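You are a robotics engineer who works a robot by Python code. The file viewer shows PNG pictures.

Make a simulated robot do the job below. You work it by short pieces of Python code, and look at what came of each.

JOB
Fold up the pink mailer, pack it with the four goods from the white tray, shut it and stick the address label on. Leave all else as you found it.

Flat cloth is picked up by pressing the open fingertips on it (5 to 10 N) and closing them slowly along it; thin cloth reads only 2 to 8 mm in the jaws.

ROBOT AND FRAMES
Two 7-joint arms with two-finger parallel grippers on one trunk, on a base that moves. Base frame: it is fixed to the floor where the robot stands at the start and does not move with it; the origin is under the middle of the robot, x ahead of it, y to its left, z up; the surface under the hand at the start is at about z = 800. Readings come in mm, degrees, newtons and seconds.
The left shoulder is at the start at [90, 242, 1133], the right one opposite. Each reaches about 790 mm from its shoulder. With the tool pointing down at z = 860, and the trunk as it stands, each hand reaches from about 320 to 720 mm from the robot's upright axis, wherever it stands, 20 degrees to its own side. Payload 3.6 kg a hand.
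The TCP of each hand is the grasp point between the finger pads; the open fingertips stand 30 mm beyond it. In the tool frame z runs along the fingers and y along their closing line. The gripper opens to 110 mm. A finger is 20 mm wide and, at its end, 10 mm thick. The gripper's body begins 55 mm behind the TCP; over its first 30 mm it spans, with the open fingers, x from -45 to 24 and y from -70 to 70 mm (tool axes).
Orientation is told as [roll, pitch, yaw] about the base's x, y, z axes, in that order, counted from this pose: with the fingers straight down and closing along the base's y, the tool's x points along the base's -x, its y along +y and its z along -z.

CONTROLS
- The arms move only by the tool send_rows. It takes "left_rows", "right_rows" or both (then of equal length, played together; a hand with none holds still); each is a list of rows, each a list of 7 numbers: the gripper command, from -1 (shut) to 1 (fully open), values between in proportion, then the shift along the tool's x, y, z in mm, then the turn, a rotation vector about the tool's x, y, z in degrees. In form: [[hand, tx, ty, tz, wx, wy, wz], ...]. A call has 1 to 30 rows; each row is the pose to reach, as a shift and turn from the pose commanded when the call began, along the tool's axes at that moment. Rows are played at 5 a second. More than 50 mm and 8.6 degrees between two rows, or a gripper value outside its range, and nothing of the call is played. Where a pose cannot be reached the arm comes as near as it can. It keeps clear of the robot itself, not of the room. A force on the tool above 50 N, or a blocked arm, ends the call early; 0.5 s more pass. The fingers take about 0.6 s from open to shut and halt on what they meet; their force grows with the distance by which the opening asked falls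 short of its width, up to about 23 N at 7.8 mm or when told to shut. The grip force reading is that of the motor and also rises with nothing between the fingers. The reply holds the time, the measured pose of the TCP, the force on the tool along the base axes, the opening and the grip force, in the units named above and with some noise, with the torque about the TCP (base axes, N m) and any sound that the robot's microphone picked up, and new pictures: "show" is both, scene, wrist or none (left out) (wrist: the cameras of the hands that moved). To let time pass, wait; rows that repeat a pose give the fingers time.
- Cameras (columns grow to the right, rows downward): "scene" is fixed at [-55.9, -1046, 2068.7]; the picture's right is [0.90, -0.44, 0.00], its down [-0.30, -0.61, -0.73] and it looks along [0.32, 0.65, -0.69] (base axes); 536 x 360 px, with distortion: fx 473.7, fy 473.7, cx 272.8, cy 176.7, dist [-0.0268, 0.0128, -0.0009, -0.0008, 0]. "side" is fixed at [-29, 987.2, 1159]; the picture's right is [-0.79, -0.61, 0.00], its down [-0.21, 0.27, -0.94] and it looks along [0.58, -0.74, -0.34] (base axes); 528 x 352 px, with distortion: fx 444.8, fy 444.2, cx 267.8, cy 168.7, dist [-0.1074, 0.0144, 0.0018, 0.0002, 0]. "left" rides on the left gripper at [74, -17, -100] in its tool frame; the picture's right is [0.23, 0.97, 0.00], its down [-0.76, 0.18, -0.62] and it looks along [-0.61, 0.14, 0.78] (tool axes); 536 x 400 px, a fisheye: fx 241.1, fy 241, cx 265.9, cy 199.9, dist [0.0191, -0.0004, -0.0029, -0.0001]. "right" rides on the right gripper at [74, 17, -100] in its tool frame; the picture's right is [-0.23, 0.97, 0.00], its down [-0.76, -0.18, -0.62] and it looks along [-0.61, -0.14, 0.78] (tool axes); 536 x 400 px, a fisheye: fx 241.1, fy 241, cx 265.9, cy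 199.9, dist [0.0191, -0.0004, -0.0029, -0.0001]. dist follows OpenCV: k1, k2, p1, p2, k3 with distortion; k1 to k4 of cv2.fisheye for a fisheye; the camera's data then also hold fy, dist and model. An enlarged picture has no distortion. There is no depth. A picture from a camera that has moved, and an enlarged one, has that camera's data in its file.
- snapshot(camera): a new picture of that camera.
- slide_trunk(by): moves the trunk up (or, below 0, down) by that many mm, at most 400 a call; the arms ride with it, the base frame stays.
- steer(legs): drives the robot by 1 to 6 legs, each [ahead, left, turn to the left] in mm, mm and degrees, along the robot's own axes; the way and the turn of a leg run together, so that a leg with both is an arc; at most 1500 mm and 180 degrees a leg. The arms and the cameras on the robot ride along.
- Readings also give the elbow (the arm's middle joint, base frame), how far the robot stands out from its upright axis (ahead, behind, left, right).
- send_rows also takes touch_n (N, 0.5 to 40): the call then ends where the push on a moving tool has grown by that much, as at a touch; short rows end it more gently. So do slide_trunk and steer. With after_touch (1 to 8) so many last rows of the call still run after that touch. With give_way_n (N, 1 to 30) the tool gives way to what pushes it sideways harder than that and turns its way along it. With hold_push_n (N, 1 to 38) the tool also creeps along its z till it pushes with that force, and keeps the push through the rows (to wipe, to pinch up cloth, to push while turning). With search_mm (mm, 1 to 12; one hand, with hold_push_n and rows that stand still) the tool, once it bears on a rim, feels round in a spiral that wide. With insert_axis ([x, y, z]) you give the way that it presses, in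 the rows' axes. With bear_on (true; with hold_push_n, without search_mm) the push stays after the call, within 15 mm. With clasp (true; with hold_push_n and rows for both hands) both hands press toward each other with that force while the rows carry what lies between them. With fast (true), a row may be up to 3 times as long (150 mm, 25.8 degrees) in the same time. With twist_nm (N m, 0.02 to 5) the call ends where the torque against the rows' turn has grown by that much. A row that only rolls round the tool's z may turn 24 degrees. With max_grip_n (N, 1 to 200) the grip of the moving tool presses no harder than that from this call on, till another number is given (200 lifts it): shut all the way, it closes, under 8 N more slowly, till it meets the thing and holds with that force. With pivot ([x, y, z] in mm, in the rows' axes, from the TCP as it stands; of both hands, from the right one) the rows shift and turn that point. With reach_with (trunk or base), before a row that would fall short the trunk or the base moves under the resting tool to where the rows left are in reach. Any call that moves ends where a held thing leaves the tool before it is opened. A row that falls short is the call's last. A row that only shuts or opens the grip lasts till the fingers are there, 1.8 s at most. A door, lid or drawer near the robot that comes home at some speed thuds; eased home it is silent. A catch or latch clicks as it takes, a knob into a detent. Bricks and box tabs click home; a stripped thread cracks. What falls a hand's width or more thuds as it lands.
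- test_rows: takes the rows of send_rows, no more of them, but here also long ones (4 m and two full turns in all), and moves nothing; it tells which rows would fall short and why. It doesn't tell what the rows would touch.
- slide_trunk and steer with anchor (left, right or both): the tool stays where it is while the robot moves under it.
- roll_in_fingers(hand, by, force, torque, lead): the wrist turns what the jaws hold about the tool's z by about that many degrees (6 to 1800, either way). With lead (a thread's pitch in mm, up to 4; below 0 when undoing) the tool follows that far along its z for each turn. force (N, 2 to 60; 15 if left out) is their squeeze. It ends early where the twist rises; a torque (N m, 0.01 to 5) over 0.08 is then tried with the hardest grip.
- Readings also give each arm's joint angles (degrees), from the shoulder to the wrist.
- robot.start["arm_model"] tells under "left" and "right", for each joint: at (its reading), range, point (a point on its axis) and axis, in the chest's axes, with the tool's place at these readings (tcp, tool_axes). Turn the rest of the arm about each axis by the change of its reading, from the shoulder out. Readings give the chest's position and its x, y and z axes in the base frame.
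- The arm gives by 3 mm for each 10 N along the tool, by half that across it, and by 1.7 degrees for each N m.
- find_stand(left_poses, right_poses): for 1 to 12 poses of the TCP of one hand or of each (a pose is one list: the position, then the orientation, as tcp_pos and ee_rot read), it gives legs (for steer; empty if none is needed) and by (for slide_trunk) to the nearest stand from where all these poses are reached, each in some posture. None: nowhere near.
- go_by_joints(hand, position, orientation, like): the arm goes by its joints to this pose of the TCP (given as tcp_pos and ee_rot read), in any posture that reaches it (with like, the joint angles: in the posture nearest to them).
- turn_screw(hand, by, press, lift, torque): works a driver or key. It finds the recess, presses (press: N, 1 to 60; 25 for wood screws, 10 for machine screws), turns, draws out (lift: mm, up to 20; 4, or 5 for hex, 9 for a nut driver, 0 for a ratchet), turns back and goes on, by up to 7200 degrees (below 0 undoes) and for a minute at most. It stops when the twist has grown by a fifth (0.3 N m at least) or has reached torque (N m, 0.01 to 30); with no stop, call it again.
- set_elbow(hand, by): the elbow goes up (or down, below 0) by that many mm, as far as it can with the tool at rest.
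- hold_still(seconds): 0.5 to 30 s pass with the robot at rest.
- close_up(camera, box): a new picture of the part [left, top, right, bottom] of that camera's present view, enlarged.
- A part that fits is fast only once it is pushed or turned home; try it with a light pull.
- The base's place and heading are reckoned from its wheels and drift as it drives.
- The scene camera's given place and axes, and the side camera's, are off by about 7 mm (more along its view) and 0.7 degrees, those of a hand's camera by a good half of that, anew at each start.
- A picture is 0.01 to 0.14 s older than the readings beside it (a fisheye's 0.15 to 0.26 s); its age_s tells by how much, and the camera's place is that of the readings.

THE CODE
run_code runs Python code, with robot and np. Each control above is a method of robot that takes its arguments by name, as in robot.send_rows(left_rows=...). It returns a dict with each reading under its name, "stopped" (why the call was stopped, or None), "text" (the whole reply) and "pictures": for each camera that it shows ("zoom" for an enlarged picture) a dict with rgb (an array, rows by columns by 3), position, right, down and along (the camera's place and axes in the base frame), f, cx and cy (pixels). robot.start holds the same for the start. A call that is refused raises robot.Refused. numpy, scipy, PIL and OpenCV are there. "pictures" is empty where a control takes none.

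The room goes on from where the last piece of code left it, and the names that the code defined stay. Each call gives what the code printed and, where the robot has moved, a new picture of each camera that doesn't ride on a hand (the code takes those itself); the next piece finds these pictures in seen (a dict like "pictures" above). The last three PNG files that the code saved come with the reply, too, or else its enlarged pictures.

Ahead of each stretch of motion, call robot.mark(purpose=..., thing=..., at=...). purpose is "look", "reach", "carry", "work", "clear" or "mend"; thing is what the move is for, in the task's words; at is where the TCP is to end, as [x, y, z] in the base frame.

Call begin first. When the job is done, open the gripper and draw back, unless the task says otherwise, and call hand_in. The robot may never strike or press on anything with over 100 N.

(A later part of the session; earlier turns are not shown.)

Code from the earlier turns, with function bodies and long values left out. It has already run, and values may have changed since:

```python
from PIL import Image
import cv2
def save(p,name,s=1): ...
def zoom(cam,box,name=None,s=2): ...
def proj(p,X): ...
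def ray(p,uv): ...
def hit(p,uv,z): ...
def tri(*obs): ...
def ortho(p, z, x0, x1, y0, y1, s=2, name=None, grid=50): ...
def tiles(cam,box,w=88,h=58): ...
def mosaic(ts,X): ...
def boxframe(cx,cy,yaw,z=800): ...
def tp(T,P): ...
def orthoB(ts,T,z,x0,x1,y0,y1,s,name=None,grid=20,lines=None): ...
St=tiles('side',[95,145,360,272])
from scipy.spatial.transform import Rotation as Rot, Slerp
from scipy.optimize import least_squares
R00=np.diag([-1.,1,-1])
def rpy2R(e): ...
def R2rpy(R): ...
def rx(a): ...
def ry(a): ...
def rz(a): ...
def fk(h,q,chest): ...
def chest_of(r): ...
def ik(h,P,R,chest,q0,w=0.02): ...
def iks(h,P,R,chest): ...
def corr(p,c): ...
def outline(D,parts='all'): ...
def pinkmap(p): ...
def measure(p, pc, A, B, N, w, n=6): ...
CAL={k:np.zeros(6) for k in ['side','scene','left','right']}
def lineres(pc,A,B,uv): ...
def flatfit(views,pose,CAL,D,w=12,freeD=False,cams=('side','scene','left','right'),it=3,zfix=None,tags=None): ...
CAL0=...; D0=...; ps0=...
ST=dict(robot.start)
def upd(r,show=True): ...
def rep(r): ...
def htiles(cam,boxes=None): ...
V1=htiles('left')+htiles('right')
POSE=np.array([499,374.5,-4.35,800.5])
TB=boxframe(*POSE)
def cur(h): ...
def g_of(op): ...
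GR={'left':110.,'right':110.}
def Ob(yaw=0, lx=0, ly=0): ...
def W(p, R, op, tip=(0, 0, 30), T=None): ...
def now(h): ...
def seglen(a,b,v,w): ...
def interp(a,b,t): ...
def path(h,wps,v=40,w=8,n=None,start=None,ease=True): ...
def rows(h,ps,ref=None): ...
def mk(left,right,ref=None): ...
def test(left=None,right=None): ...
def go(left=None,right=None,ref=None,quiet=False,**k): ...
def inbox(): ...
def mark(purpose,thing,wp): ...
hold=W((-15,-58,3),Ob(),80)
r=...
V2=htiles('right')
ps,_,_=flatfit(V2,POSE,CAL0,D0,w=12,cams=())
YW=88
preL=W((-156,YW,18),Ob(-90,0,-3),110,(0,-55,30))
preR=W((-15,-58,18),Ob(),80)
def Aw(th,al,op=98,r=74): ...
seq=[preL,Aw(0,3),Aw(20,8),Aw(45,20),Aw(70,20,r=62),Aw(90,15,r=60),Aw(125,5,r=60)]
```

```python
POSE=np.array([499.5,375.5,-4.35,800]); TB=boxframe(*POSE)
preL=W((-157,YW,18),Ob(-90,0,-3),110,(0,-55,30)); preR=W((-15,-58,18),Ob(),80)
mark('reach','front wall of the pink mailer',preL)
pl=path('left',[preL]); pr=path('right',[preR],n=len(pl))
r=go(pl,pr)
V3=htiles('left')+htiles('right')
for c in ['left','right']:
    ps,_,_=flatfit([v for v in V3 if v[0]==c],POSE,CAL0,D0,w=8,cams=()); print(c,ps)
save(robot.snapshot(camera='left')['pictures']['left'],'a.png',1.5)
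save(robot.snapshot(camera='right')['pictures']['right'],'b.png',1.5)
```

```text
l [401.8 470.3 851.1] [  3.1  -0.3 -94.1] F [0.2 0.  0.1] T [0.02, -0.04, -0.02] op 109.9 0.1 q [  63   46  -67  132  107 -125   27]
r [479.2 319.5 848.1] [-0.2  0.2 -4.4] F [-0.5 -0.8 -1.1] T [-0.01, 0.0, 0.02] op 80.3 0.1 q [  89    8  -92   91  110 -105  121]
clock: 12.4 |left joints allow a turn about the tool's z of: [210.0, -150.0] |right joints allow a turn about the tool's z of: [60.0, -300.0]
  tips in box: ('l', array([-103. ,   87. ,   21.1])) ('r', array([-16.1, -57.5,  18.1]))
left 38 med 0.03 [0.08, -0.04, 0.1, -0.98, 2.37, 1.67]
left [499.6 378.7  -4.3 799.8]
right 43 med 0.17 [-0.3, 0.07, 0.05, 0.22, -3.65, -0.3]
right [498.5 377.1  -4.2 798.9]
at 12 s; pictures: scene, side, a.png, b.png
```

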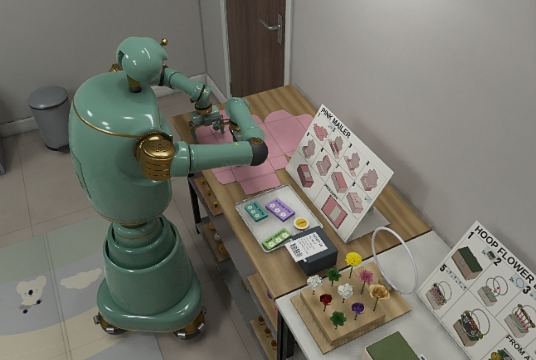

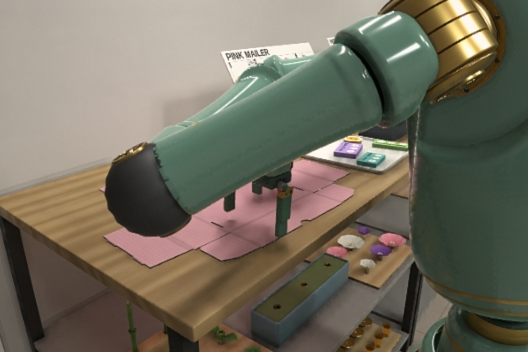

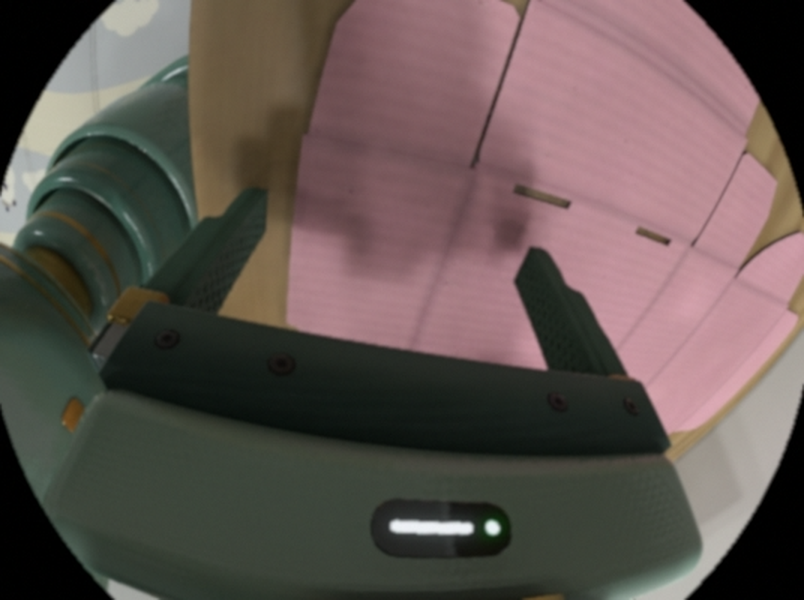

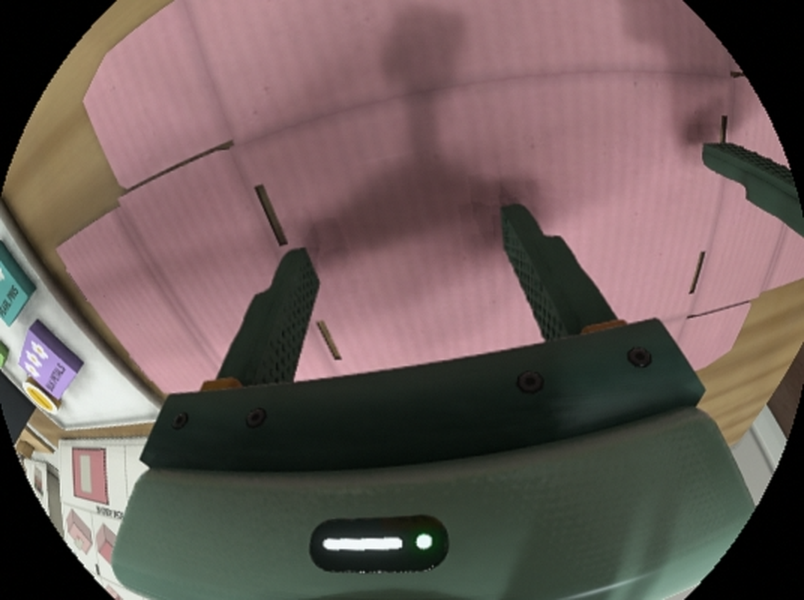

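```python
print(ST['left_elbow'],ST['right_elbow'])
mark('work','pink mailer (hold its base down)',W((-15,-58,3),Ob(),80))
r=go(right=[W((-15,-58,9),Ob(),80),W((-15,-58,4),Ob(),80)],hold_push_n=22,bear_on=True)
tgt=W((-157,YW,-4),Ob(-90,0,-3),110,(0,-55,30))
mark('reach','front wall of the pink mailer',tgt)
r=go(left=path('left',[tgt],v=4,ease=False),touch_n=2)
```

```text
[282.7, 745.8, 1000.3] [395.3, 40.0, 1067.2]
l [399.5 471.1 851.1] [  3.2  -0.2 -94.1] F [ 0.  -0.6 -0.1] T [-0.03, 0.02, -0.01] op 109.9 0.1 q [  63   46  -67  132  106 -125   27]
r [479.9 319.2 833.6] [ 0.  -0.4 -4.3] F [-3.  -5.4 26.6] T [-0.07, 0.18, 0.01] op 80.3 0.1 q [  87    8  -92   90  107 -104  120]
clock: 13.3 |right joints allow a turn about the tool's z of: [60.0, -290.0]
  tips in box: ('l', array([-105.3,   87.6,   21.1])) ('r', array([-15.1, -57.6,   3.6]))
l [402.4 468.9 833.6] [  2.8   0.1 -94.6] F [-0.3  0.   0.3] T [-0.01, -0.02, -0.01] op 109.9 0.0 q [  61   46  -68  130  103 -124   24]
r [479.9 319.2 833.6] [ 0.  -0.5 -4.3] F [-1.8 -5.7 21.1] T [-0.08, 0.14, -0.04] op 80.3 0.0 q [  87    8  -92   90  107 -104  120]
clock: 15.2 |left joints allow a turn about the tool's z of: [200.0, -150.0] |stopped in row 6 (left hand): the force on the tool changed by as much as was asked; the commanded pose now lies on the row's line, as far along as the tool got
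  tips in box: ('l', array([-102.4,   85.8,    3.6])) ('r', array([-15. , -57.6,   3.6]))
at 15 s; pictures: scene, side
```

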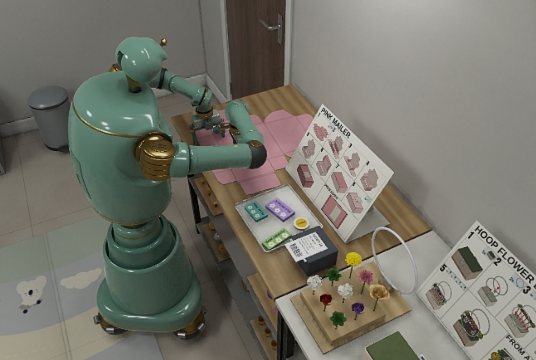

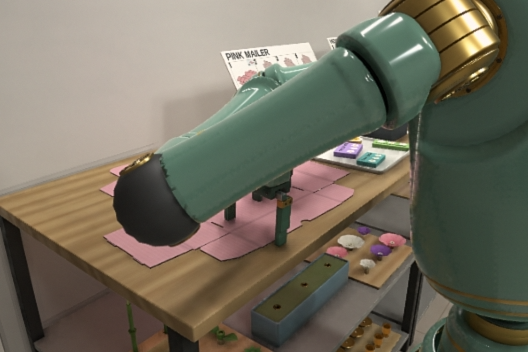

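```python
POSE[3]=800.5; TB=boxframe(*POSE)
P,R=cur('left')
mark('work','front wall of the pink mailer',(P,))
w=(P+[0,0,-0.4],R,78.)
r=go(left=[w,w,w,w],max_grip_n=3)
zoom('left',[130,80,250,190],'a.png',1.5)
zoom('side',[255,205,325,260],'b.png',1.5);
```

```text
l [402.5 469.3 832.4] [  2.5  -0.1 -94.7] F [-4.6  0.7  1.3] T [0.07, 0.24, -0.04] op 87.7 2.1 q [  60   46  -68  130  103 -124   24]
r [480.  319.3 833.6] [ 0.  -0.4 -4.4] F [-0.3 -2.6 21.8] T [-0.14, 0.11, -0.02] op 80.3 0.0 q [  87    8  -92   90  107 -104  120]
clock: 20.9 |left joints allow a turn about the tool's z of: [200.0, -150.0]
  tips in box: ('l', array([-102.5,   86.1,    1.9])) ('r', array([-15. , -57.5,   3.1]))
at 21 s; pictures: scene, side, a.png, b.png
```

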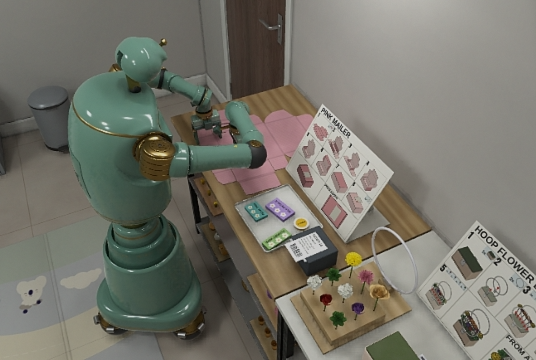

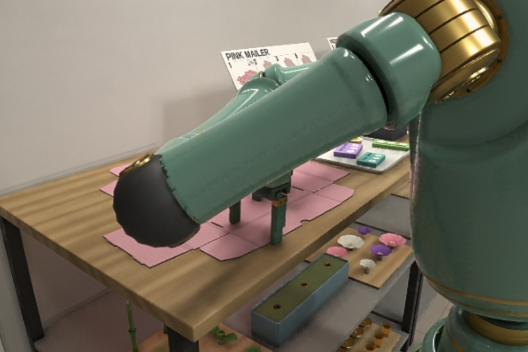

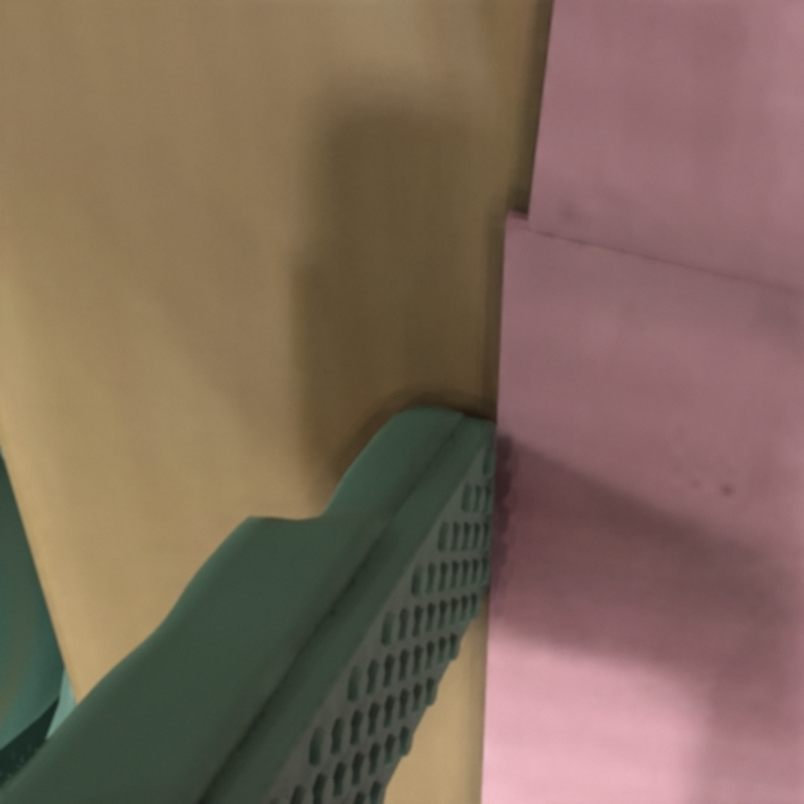

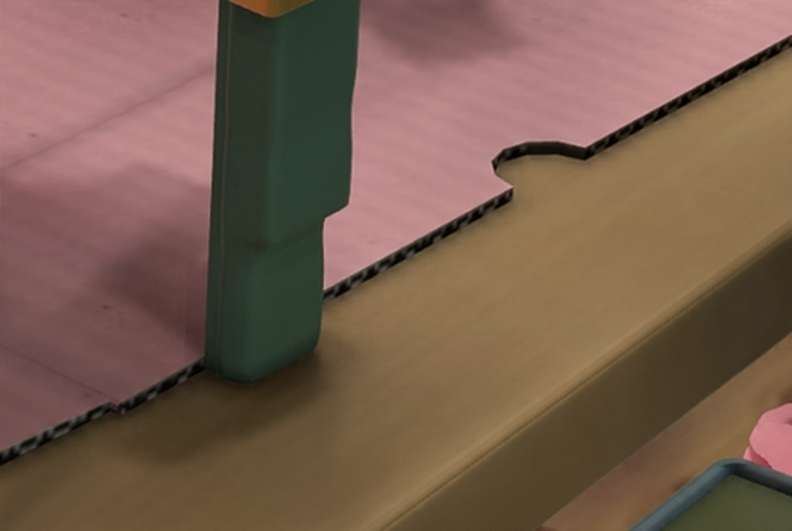

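```python
V4=[('left',zoom('left',b)) for b in [[130,0,330,190],[250,0,450,200],[130,100,330,260]]]
ps,_,_=flatfit(V4,POSE,CAL0,D0,w=8,cams=()); print(ps)
op=87.7; HX=-146.3+74
def Aw(th,al,r=74,o=op,cmd=72):
    w=W((HX-r*np.cos(np.radians(th)),86,0.0+r*np.sin(np.radians(th))),Ob(-90,0,-al),cmd,(0,-o/2,30)); return w
pl=[Aw(t,a) for t,a in [(1.5,2.6),(4,3),(8,4),(13,5),(19,7),(25,9)]]
mark('work','front wall of the pink mailer',pl[-1])
r=go(left=pl)
zoom('left',[130,40,350,240],'a.png',1.5)
zoom('side',[180,150,360,270],'b.png',2);
```

```text
left 20 med 0.03 [0.08, -0.04, 0.1, -0.98, 2.37, 1.67]
[502.4 377.4  -4.4 800.6]
l [405.4 469.6 868.3] [  9.6   0.1 -94.1] F [ 0.1 -0.1  0.1] T [0.01, 0.0, -0.01] op 74.0 0.1 q [  65   47  -68  136  103 -125   30]
r [480.1 319.3 833.6] [ 0.  -0.3 -4.4] F [-0.2 -1.8 23.2] T [-0.1, 0.12, -0.09] op 80.3 0.0 q [  87    8  -92   90  107 -104  120]
clock: 25.3 |left joints allow a turn about the tool's z of: [210.0, -150.0]
  tips in box: ('l', array([-96. ,  86.8,  38.2])) ('r', array([-14.9, -57.5,   3.1]))
at 25 s; pictures: scene, side, a.png, b.png
```

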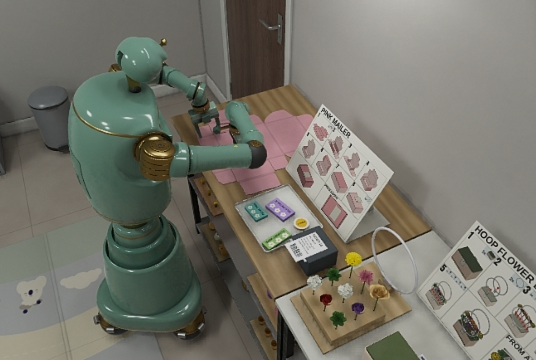

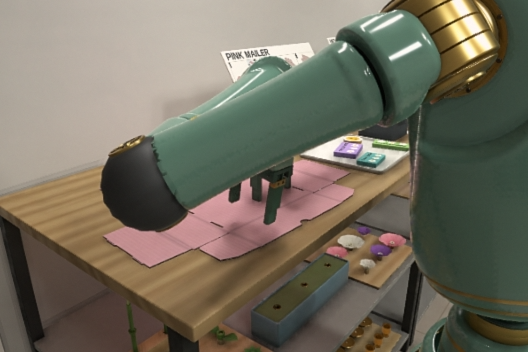

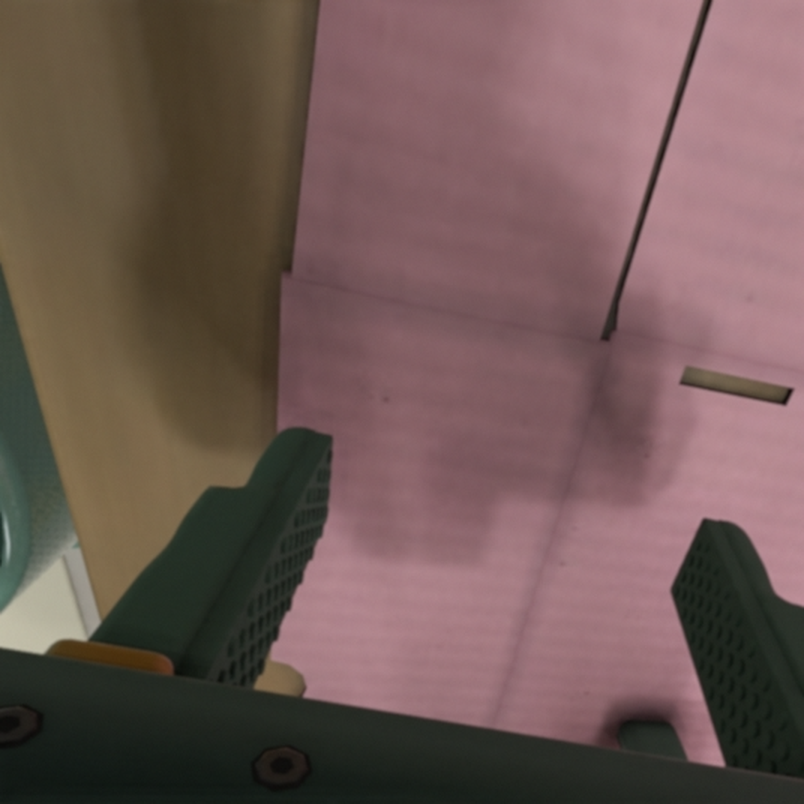

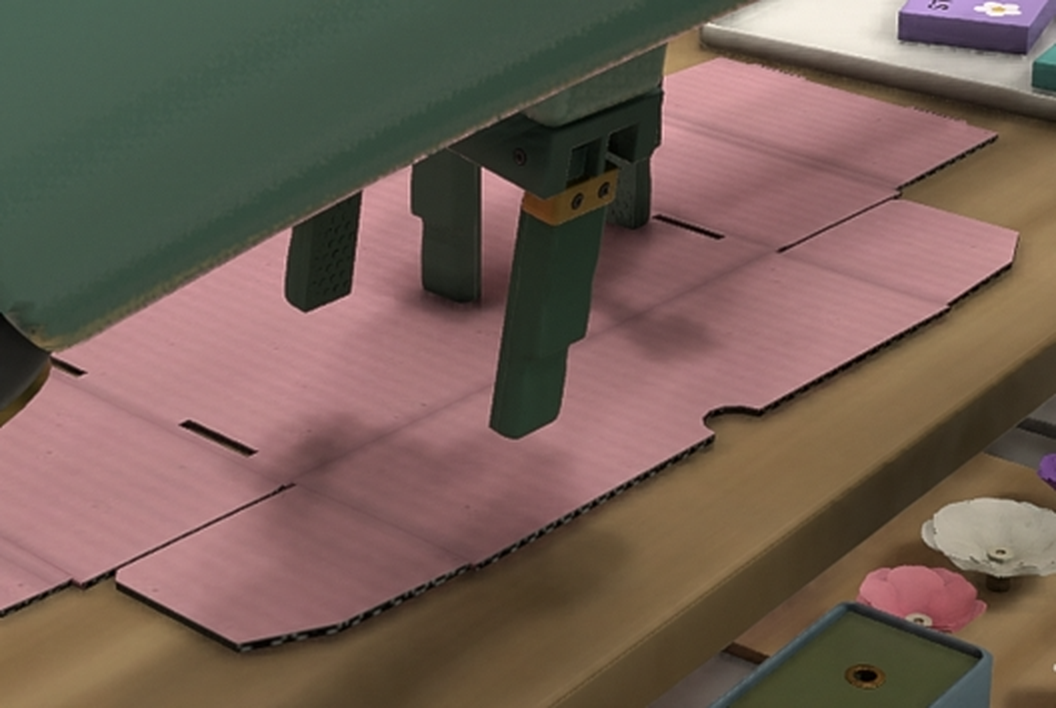

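```python
def Hm(R=np.eye(3),t=(0,0,0)):
    T=np.eye(4); T[:3,:3]=R; T[:3,3]=t; return T
def hinge(R,p): p=np.array(p,float); return Hm(R,p-R@p)
HZ=1.5
ANG0=dict(F=0,B=0,Lid=0,T=0,**{k+s:0 for k in('FE','BE','S','Sp','I','D') for s in 'LR'})
def frames(a,hz=None):
    hz=HZ if hz is None else hz
    M={'base':np.eye(4)}
    M['F']=hinge(ry(a['F']),(-76,0,hz)); M['B']=hinge(ry(-a['B']),(76,0,hz))
    M['Lid']=M['B']@hinge(ry(-a['Lid']),(150.5,0,hz)); M['T']=M['Lid']@hinge(ry(-a['T']),(299,0,hz))
    for s,n in((1,'L'),(-1,'R')):
        M['FE'+n]=M['F']@hinge(rx(s*a['FE'+n]),(0,s*116.3,hz)); M['BE'+n]=M['B']@hinge(rx(s*a['BE'+n]),(0,s*116.3,hz))
        M['S'+n]=hinge(rx(s*a['S'+n]),(0,s*119,hz)); M['Sp'+n]=M['S'+n]@hinge(rx(s*a['Sp'+n]),(0,s*194,hz)); M['I'+n]=M['Sp'+n]@hinge(rx(s*a['I'+n]),(0,s*200,hz))
        M['D'+n]=M['Lid']@hinge(rx(s*a['D'+n]),(0,s*108.2,hz))
    return M
POLY={'base':[(-76,-119),(76,-119),(76,119),(-76,119)],'F':[(-76,-116.8),(-76,116.8),(-150,116.8),(-150,11),(-139,0),(-150,-11),(-150,-116.8)],
 'B':[(76,-116.8),(76,116.8),(150.5,116.8),(150.5,-116.8)],'Lid':[(150.5,-108.5),(150.5,108.5),(299,108.5),(299,-108.5)],
 'T':[(299,-104.5),(299,104.5),(345,103.8),(360,97),(367,82),(367,-82),(360,-97),(345,-103.8)]}
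for s,n in((1,'L'),(-1,'R')):
    ear=[(79,116.3),(79,184),(83,188.3),(132.5,188.3),(145,163),(148.3,116.3)]
    P_={'FE':[(-x,y) for x,y in ear],'BE':ear,'S':[(-77.6,119),(-77.6,194),(77.6,194),(77.6,119)],'Sp':[(-73.4,194),(-73.4,200),(73.4,200),(73.4,194)],
        'I':[(-73.4,200),(-70.4,273.4),(70.4,273.4),(73.4,200)],'D':[(152.5,108.2),(156.5,122),(166,138.5),(180.5,151.5),(197.5,163.5),(215.5,174),(269.7,174),(292.6,108.2)]}
    for k,v in P_.items(): POLY[k+n]=[(x,s*y) for x,y in v]
def overlay(cam,p,a,pose=None,name='a.png',s=2,keys=None,z=3,cal=None):
    T=boxframe(*(POSE if pose is None else pose)); M=frames(a); pc=corr(p,(cal or CALN)[cam])
    im=np.ascontiguousarray(cv2.resize(p['rgb'],None,fx=s,fy=s,interpolation=cv2.INTER_CUBIC))
    for k in keys or POLY:
        P=np.array([(x,y,z) for x,y in POLY[k]+POLY[k][:1]],float)
        P=np.concatenate([np.linspace(u,v,8) for u,v in zip(P,P[1:])]); X=tp(T@M[k],P)
        if ((X-pc['position'])@pc['along']).min()<10: continue
        uv=(proj(pc,X)+.5)*s-.5
        cv2.polylines(im,[np.round(np.clip(uv,-5e3,5e3)*16).astype(np.int32)],False,(0,0,255),1,cv2.LINE_AA,4)
    if name: Image.fromarray(im).save(name)
    return im
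def panel_of(tag):
    return {'front':'F','fear':'FE','bear':'BE','side':'I','dust':'D','tuck':'T'}[tag[:-1]]+(tag[-1] if tag[:-1] not in('front','tuck') else '')
def artfit(views,a,free,pose=None,freepose=False,w=8,panels=None,it=3,segs=None):
    a=dict(a); pose=np.array(POSE if pose is None else pose,float)
    S=segs or [(A,B,n,panel_of(t)) for A,B,n,t in outline(D0)]
    if panels: S=[s for s in S if s[3] in panels]
    pcs=[corr(p,CALN[c]) for c,p in views]
    for i in range(it):
        T=boxframe(*pose); M=frames(a); obs=[]
        for (c,p),pc in zip(views,pcs):
            for si,(A,B,n,k) in enumerate(S):
                G=T@M[k]
                for t,uv in measure(p,pc,tp(G,A),tp(G,B),G[:3,:3]@n,w if i==0 else max(4,w/2)): obs.append((si,)+ray(pc,uv))
        SI=np.array([o[0] for o in obs]); O=np.array([o[1] for o in obs]); d=np.array([o[2] for o in obs])
        def un(x):
            b=dict(a); b.update(zip(free,x[:len(free)])); return b,(np.r_[x[len(free):],pose[3]] if freepose else pose)
        x0=np.r_[[a[k] for k in free],pose[:3] if freepose else []]
        def f(x):
            b,ps=un(x); T=boxframe(*ps); M=frames(b)
            A=np.array([tp(T@M[s[3]],s[0]) for s in S])[SI]; B=np.array([tp(T@M[s[3]],s[1]) for s in S])[SI]
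            n=np.cross(d,B-A); n/=np.linalg.norm(n,axis=1)[:,None]
            return np.r_[((A-O)*n).sum(1)/.5,(x-x0)/20]
        s=least_squares(f,x0,loss='soft_l1'); a,pose=un(s.x)
    print('n',len(obs),'med',np.round(np.median(np.abs(s.fun[:len(obs)]))*.5,2),{k:round(float(a[k]),1) for k in free},np.round(pose,2).tolist())
    return a,pose
CALN=dict(CAL0)
St1=[('side',p) for p in tiles('side',[95,145,360,272])]
a,p_=artfit([('side',p) for p in St],ANG0,['F','FEL','FER'],pose=ps0,freepose=True)
a,p_=artfit(St1,ANG0,['F','FEL','FER'],pose=ps0,freepose=True)
zoom('side',[215,225,275,265],'a.png',2);
```

```text
n 241 med 0.03 {'F': 0.0, 'FEL': 0.0, 'FER': -0.0} [498.75, 371.37, -4.43, 800.28]
n 130 med 0.02 {'F': 0.8, 'FEL': 0.1, 'FER': -0.0} [499.28, 371.34, -4.61, 800.28]
at 25 s; pictures: a.png
```

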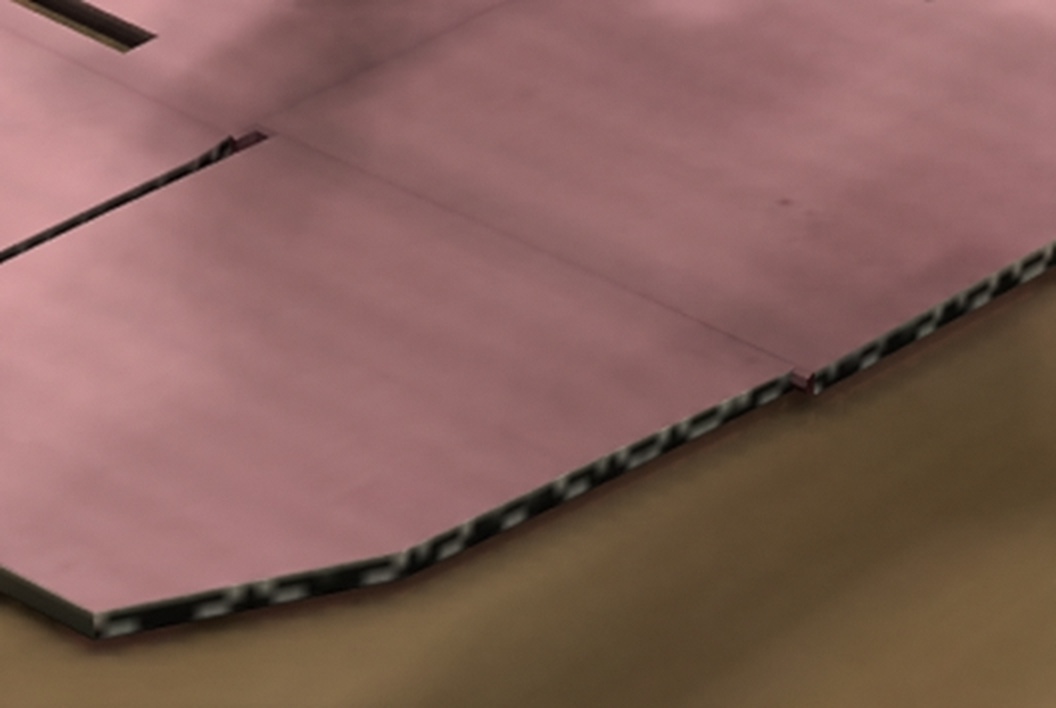

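```python
A=dict(ANG0); A['F']=0.8
V5=htiles('left',[[130,0,330,190],[250,0,450,200],[130,100,330,260],[330,60,520,280]])
_,pL=artfit(V5,A,[],freepose=True)
V5r=htiles('right',[[30,20,230,240],[300,0,520,240]])
_,pR=artfit(V5r,A,[],freepose=True)
POSE=pL.copy(); TB=boxframe(*POSE)
mark('mend','pink mailer (hold its base down)',now('right'))
r=go(right=[now('right')],hold_push_n=32,bear_on=True)
YW=82
w1=W((-154,YW,8),Ob(-90,0,-3),100,(0,-50,30)); w2=W((-154,YW,-4),Ob(-90,0,-3),100,(0,-50,30))
mark('mend','front wall of the pink mailer',w2)
r=go(left=path('left',[W((-154,YW,24),Ob(-90,0,-6),95,(0,-47,30)),w1],v=15),max_grip_n=200,quiet=True)
r=go(left=path('left',[w2],v=3,ease=False),touch_n=2.5)
```

```text
n 102 med 0.15 {} [502.0, 376.98, -4.4, 800.5]
n 36 med 0.14 {} [501.24, 380.16, -4.77, 800.5]
l [404.3 470.2 867.7] [  9.6   0.1 -94.1] F [-0.4  0.   0. ] T [0.02, 0.0, -0.03] op 71.0 0.0 q [  65   47  -68  136  102 -125   29]
r [480.1 319.3 833.6] [ 0.  -0.4 -4.4] F [-0.1 -2.7 29.4] T [-0.14, 0.13, -0.08] op 80.3 0.1 q [  87    8  -92   90  107 -104  120]
clock: 25.8 |right joints allow a turn about the tool's z of: [60.0, -290.0]
  tips in box: ('l', array([-99.6,  85.5,  37.6])) ('r', array([-17.2, -59.2,   3.1]))
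l [404.8 466.6 833.3] [  3.    0.1 -94.7] F [ 0.7 -0.5 -1.2] T [-0.01, 0.02, -0.02] op 100.1 0.1 q [  62   45  -68  129  102 -123   24]
r [480.1 319.4 833.6] [ 0.  -0.4 -4.4] F [-1.2 -4.1 31.7] T [-0.15, 0.16, -0.06] op 80.3 0.0 q [  87    8  -92   90  107 -104  120]
clock: 29.2 |left joints allow a turn about the tool's z of: [210.0, -150.0] |stopped in row 5 (left hand): the force on the tool changed by as much as was asked; the commanded pose now lies on the row's line, as far along as the tool got
  tips in box: ('l', array([-102.2,   81.9,    2.8])) ('r', array([-17.2, -59.1,   3.1]))
at 29 s; pictures: scene, side, 099_zoom.png, 100_zoom.png, 101_zoom.png
```

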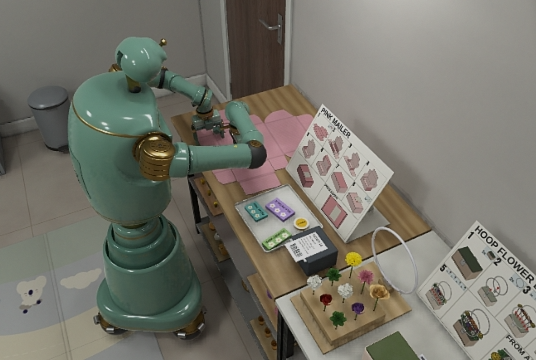

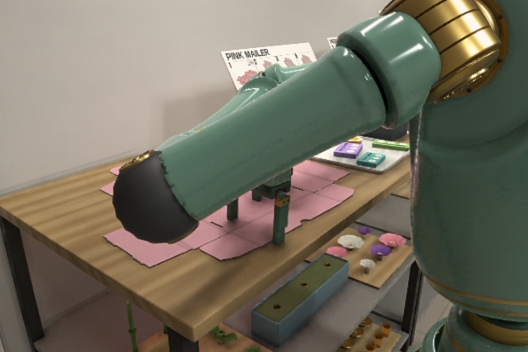

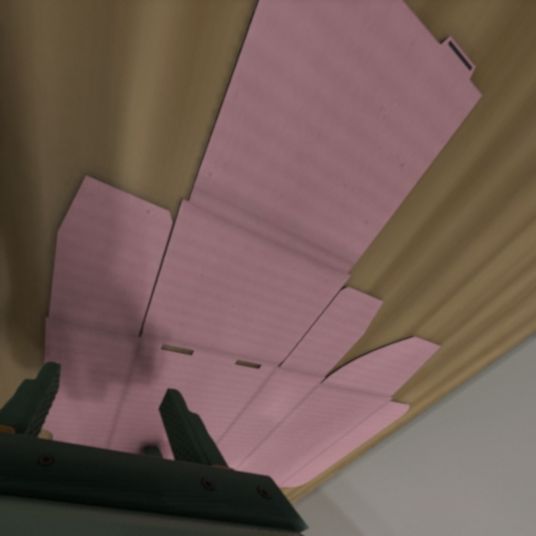

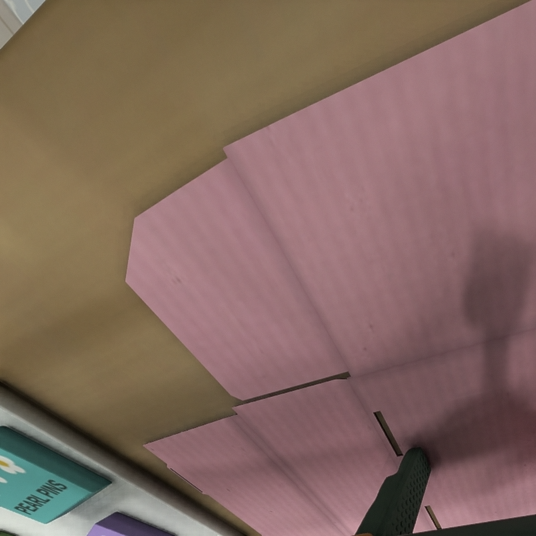

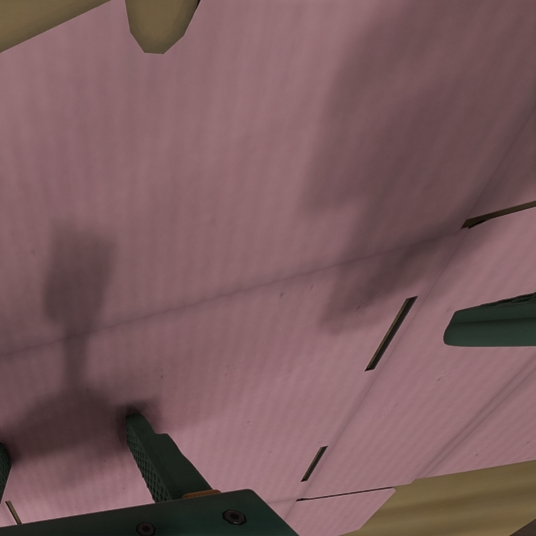

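```python
def delta(h,dbox=(0,0,0),R=None,op=None,about=None):
    P,Rc=cur(h); Rb=TB[:3,:3]; Rw=np.eye(3) if R is None else Rb@R@Rb.T
    c=P if about is None else P+Rc@np.array(about,float)
    return (c+Rw@(P-c)+Rb@np.array(dbox,float),Rw@Rc,GR[h] if op is None else op)
def Fb(h): return TB[:3,:3].T@np.array(ST[h+'_ft_force'])
def tipb(h,t): P,R=cur(h); return tp(np.linalg.inv(TB),P+R@np.array(t,float))
def short(h,side=-1): print(h,'pad',tipb(h,(0,side*ST[h+'_opening']/2,30)),'F',Fb(h),'op',ST[h+'_opening'],ST[h+'_grasp_force'],'rot',np.array(ST[h+'_ee_rot']),'| other F',Fb('left' if h=='right' else 'right'),r['stopped'])
mark('work','front wall of the pink mailer',delta('left',(5,0,0)))
r=go(left=[delta('left',(2.5,0,-.5)),delta('left',(4.8,0,-.5))],quiet=True); short('left')
```

```text
left pad [-150.7   82.3    0.3] F [-5.6 -0.1  2.1] op 101.1 2.9 rot [  2.2   0.  -94.3] | other F [-0.3 -3.5 31.3] None
at 30 s; pictures: scene, side
```

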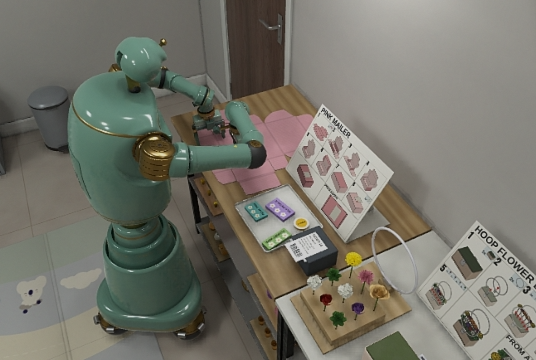

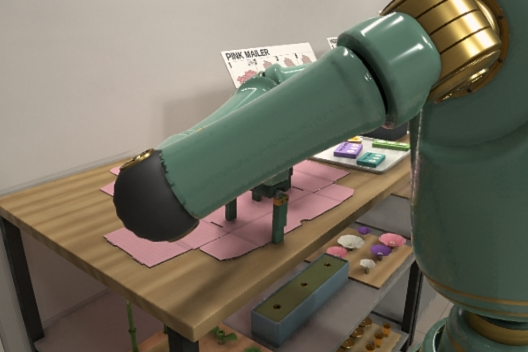

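```python
r=go(left=[delta('left',(2.3,0,0))],quiet=True); short('left')
pad=(0,-ST['left_opening']/2,30)
r=go(left=[delta('left',(.2,0,3),ry(-.5),about=pad),delta('left',(.6,0,7),ry(-1.2),about=pad)],quiet=True); short('left')
zoom('side',[245,205,315,255],'a.png',2);
```

```text
left pad [-149.6   81.5   -0.5] F [-10.    0.8   1.4] op 102.0 4.3 rot [  1.9   0.  -94.5] | other F [ 0.9 -3.7 31.1] None
left pad [-149.7   82.4    5.6] F [-9.   2.3 -0.9] op 102.1 4.6 rot [  3.1   0.  -94.5] | other F [ 0.7 -4.2 29.8] None
at 31 s; pictures: scene, side, a.png
```

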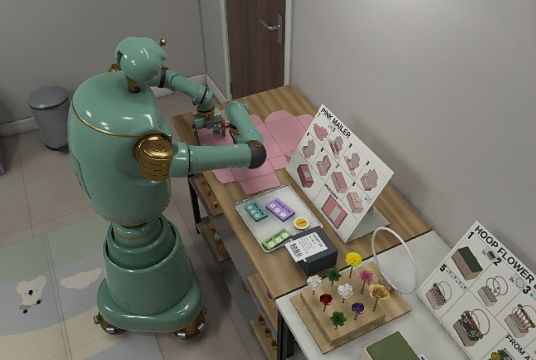

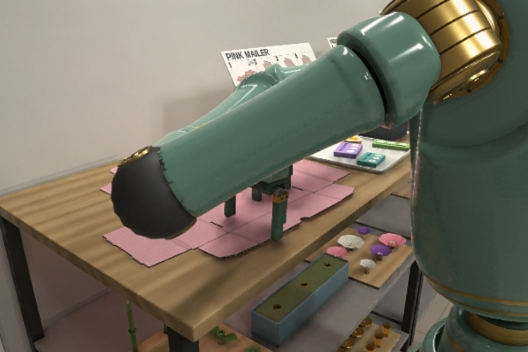

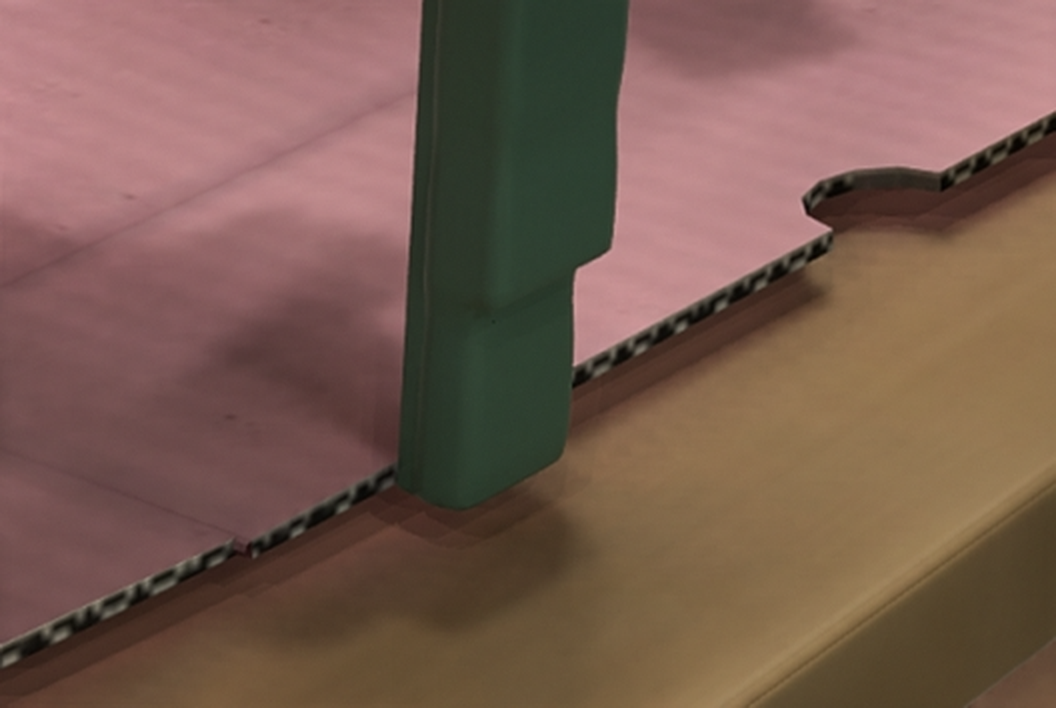

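```python
def arcF(th,al,r=74,bias=0,o=102,cmd=100):
    return W((-75.9-r*np.cos(np.radians(th))+bias,82.4,r*np.sin(np.radians(th))),Ob(-90,0,-al),cmd,(0,-o/2,30))
pl=[arcF(8,4,bias=.2),arcF(13,5.5,bias=.4),arcF(19,8,bias=.5),arcF(26,11,bias=.5),arcF(33,14,bias=.3)]
mark('work','front wall of the pink mailer',pl[-1])
r=go(left=pl,quiet=True); short('left'); print(ST['left_ft_torque'])
zoom('side',[215,170,335,260],'a.png',2);
```

```text
left pad [-135.4   81.2   40.8] F [-6.3  2.1 -0.6] op 101.4 3.0 rot [ 14.3   0.1 -94.3] | other F [ 1.2 -3.9 32. ] None
[0.08, 0.25, -0.1]
at 33 s; pictures: scene, side, a.png
```

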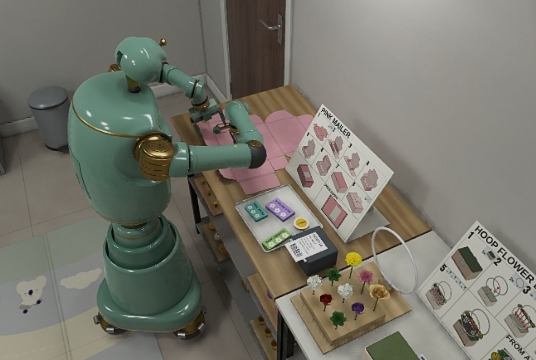

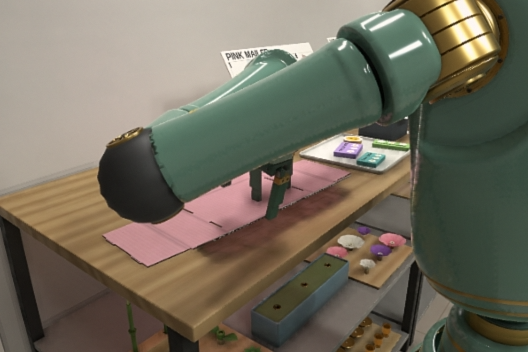

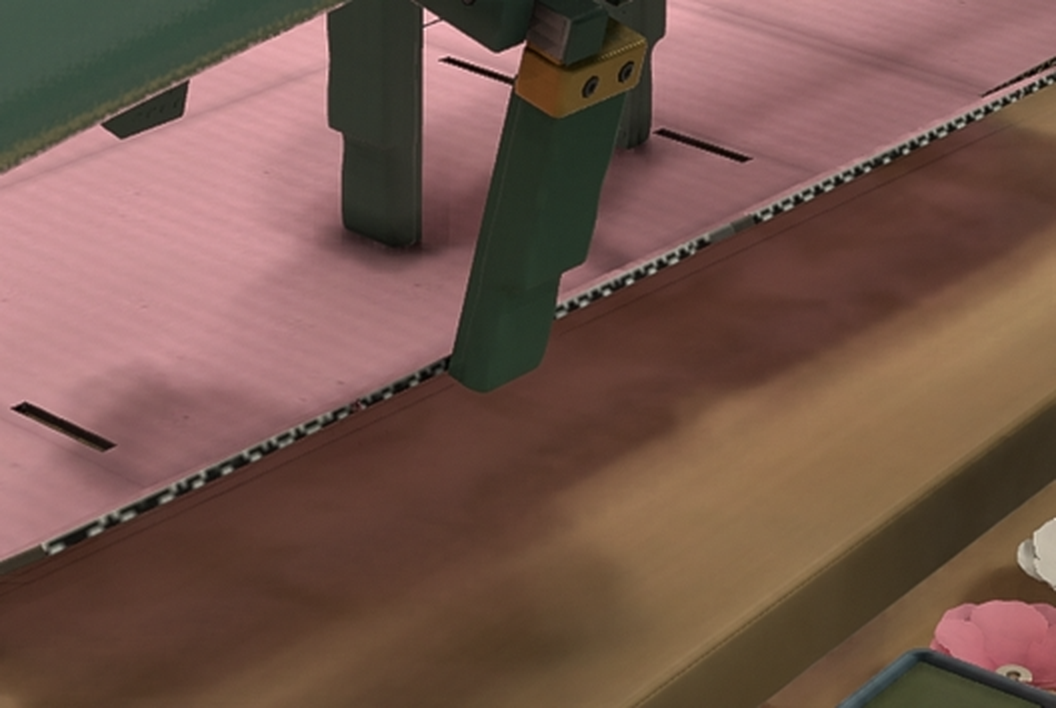

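```python
def pushF(th,al,r,off=2.0,o=101,cmd=100):
    t=np.radians(th)
    return W((-76-r*np.cos(t)-off*np.sin(t),82,1.5+r*np.sin(t)-off*np.cos(t)),Ob(-90,0,-al),cmd,(0,-o/2,30))
pl=[arcF(41,17,r=73),arcF(48,20,r=72),arcF(55,22,r=69),arcF(62,22,r=65),pushF(72,21,61),pushF(83,19,59),pushF(94,17,58),pushF(104,15,58),pushF(113,13,58),pushF(120,12,58)]
mark('work','front wall of the pink mailer',pl[-1])
r=go(left=pl,quiet=True); short('left'); print(ST['left_ft_torque'],r['text'].split('\n')[-3:])
p=robot.snapshot(camera='left')['pictures']['left']; A['F']=120; overlay('left',p,A,name='a.png',keys=['base','F','FEL','SL'])
z=zoom('side',[190,150,340,250]); overlay('side',z,A,pose=[499.28,371.34,-4.61,800.28],name='b.png',keys=['base','F','FEL','SL']);
```

```text
left pad [-47.1  83.2  54.8] F [-2.2  0.5  2.1] op 100.6 1.4 rot [ 11.8  -0.2 -94.5] | other F [ 0.5 -2.9 31.6] None
[0.01, 0.2, -0.04] ['stands out: [568.0, 270.0, 493.0, 312.0]', 'chest position: [93.3, 294.7, 1139.8]', 'chest axes: [[0.977, -0.0022, -0.2131], [0.0023, 1.0, 0.0002], [0.2131, -0.0007, 0.977]]']
at 35 s; pictures: scene, side, a.png, b.png
```

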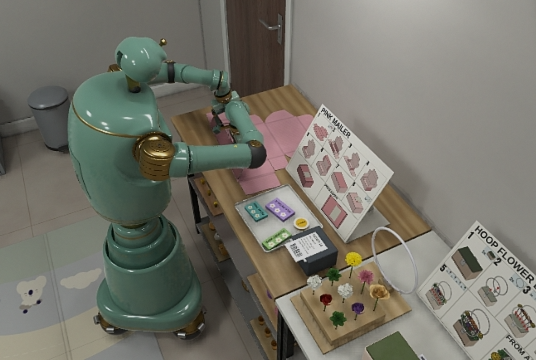

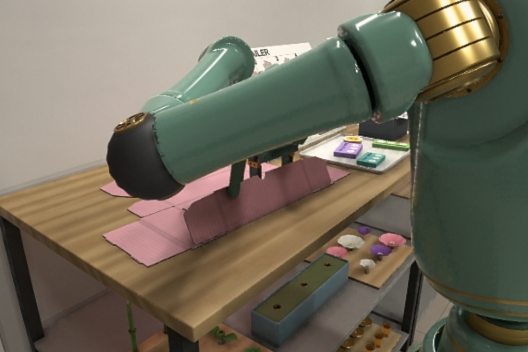

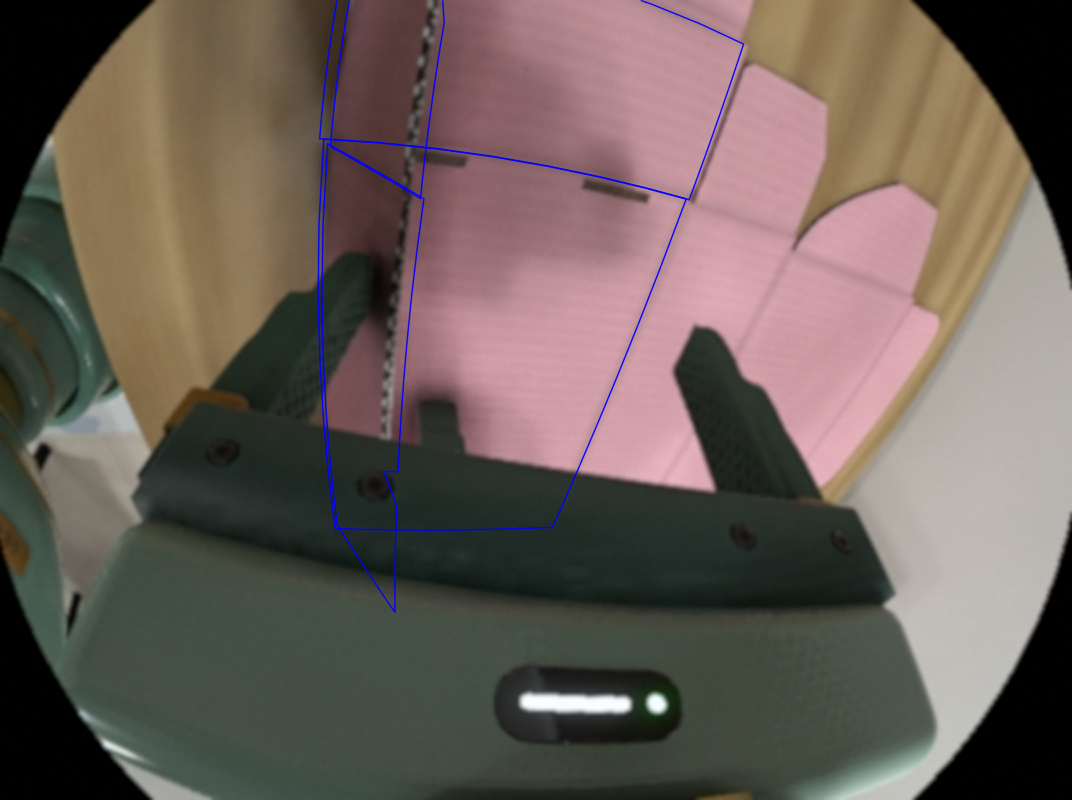

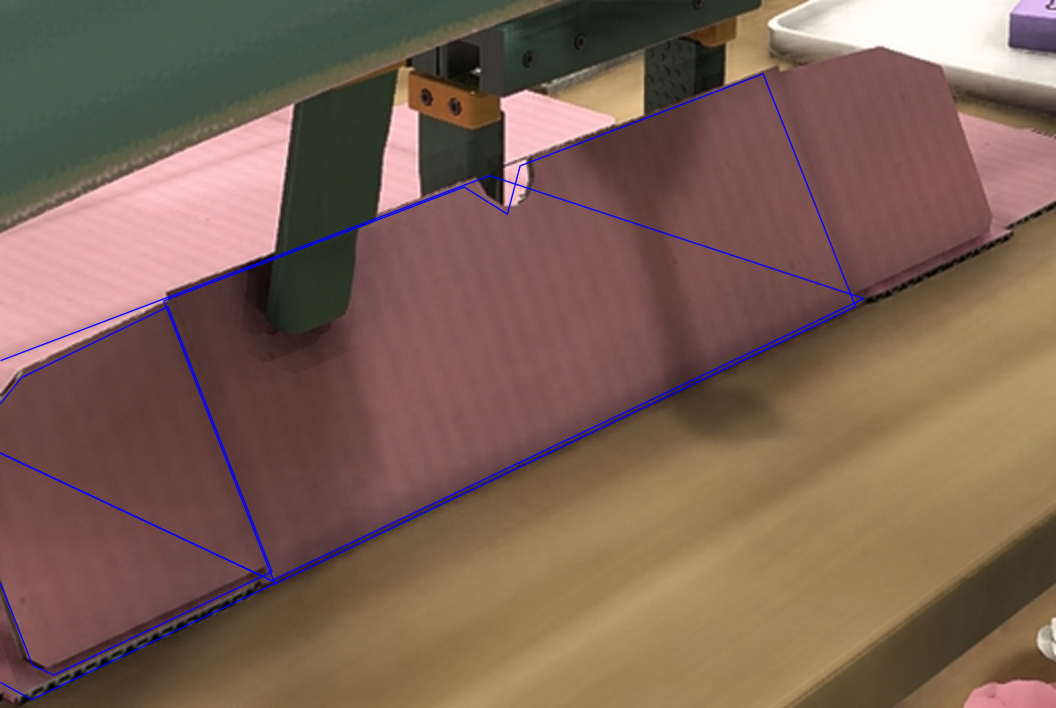

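```python
pl=[pushF(110,12,58,o=100),pushF(96,12,58,o=100),pushF(84,12,60,o=100),pushF(76,12,62,o=100)]
mark('work','front wall of the pink mailer',pl[-1])
r=go(left=pl,quiet=True); short('left')
p=zoom('left',[120,0,330,230]); A['F']=90; overlay('left',p,A,name='a.png',keys=['base','F','FEL','SL'])
z=zoom('side',[180,150,330,250]); overlay('side',z,A,pose=[499.28,371.34,-4.61,800.28],name='b.png',keys=['base','F','FEL','SL']);
```

```text
left pad [-92.   81.2  59.3] F [ 0.  -0.1 -0.1] op 100.0 0.6 rot [ 12.7   0.3 -94.1] | other F [ 0.6 -3.7 31.9] None
at 36 s; pictures: scene, side, a.png, b.png
```

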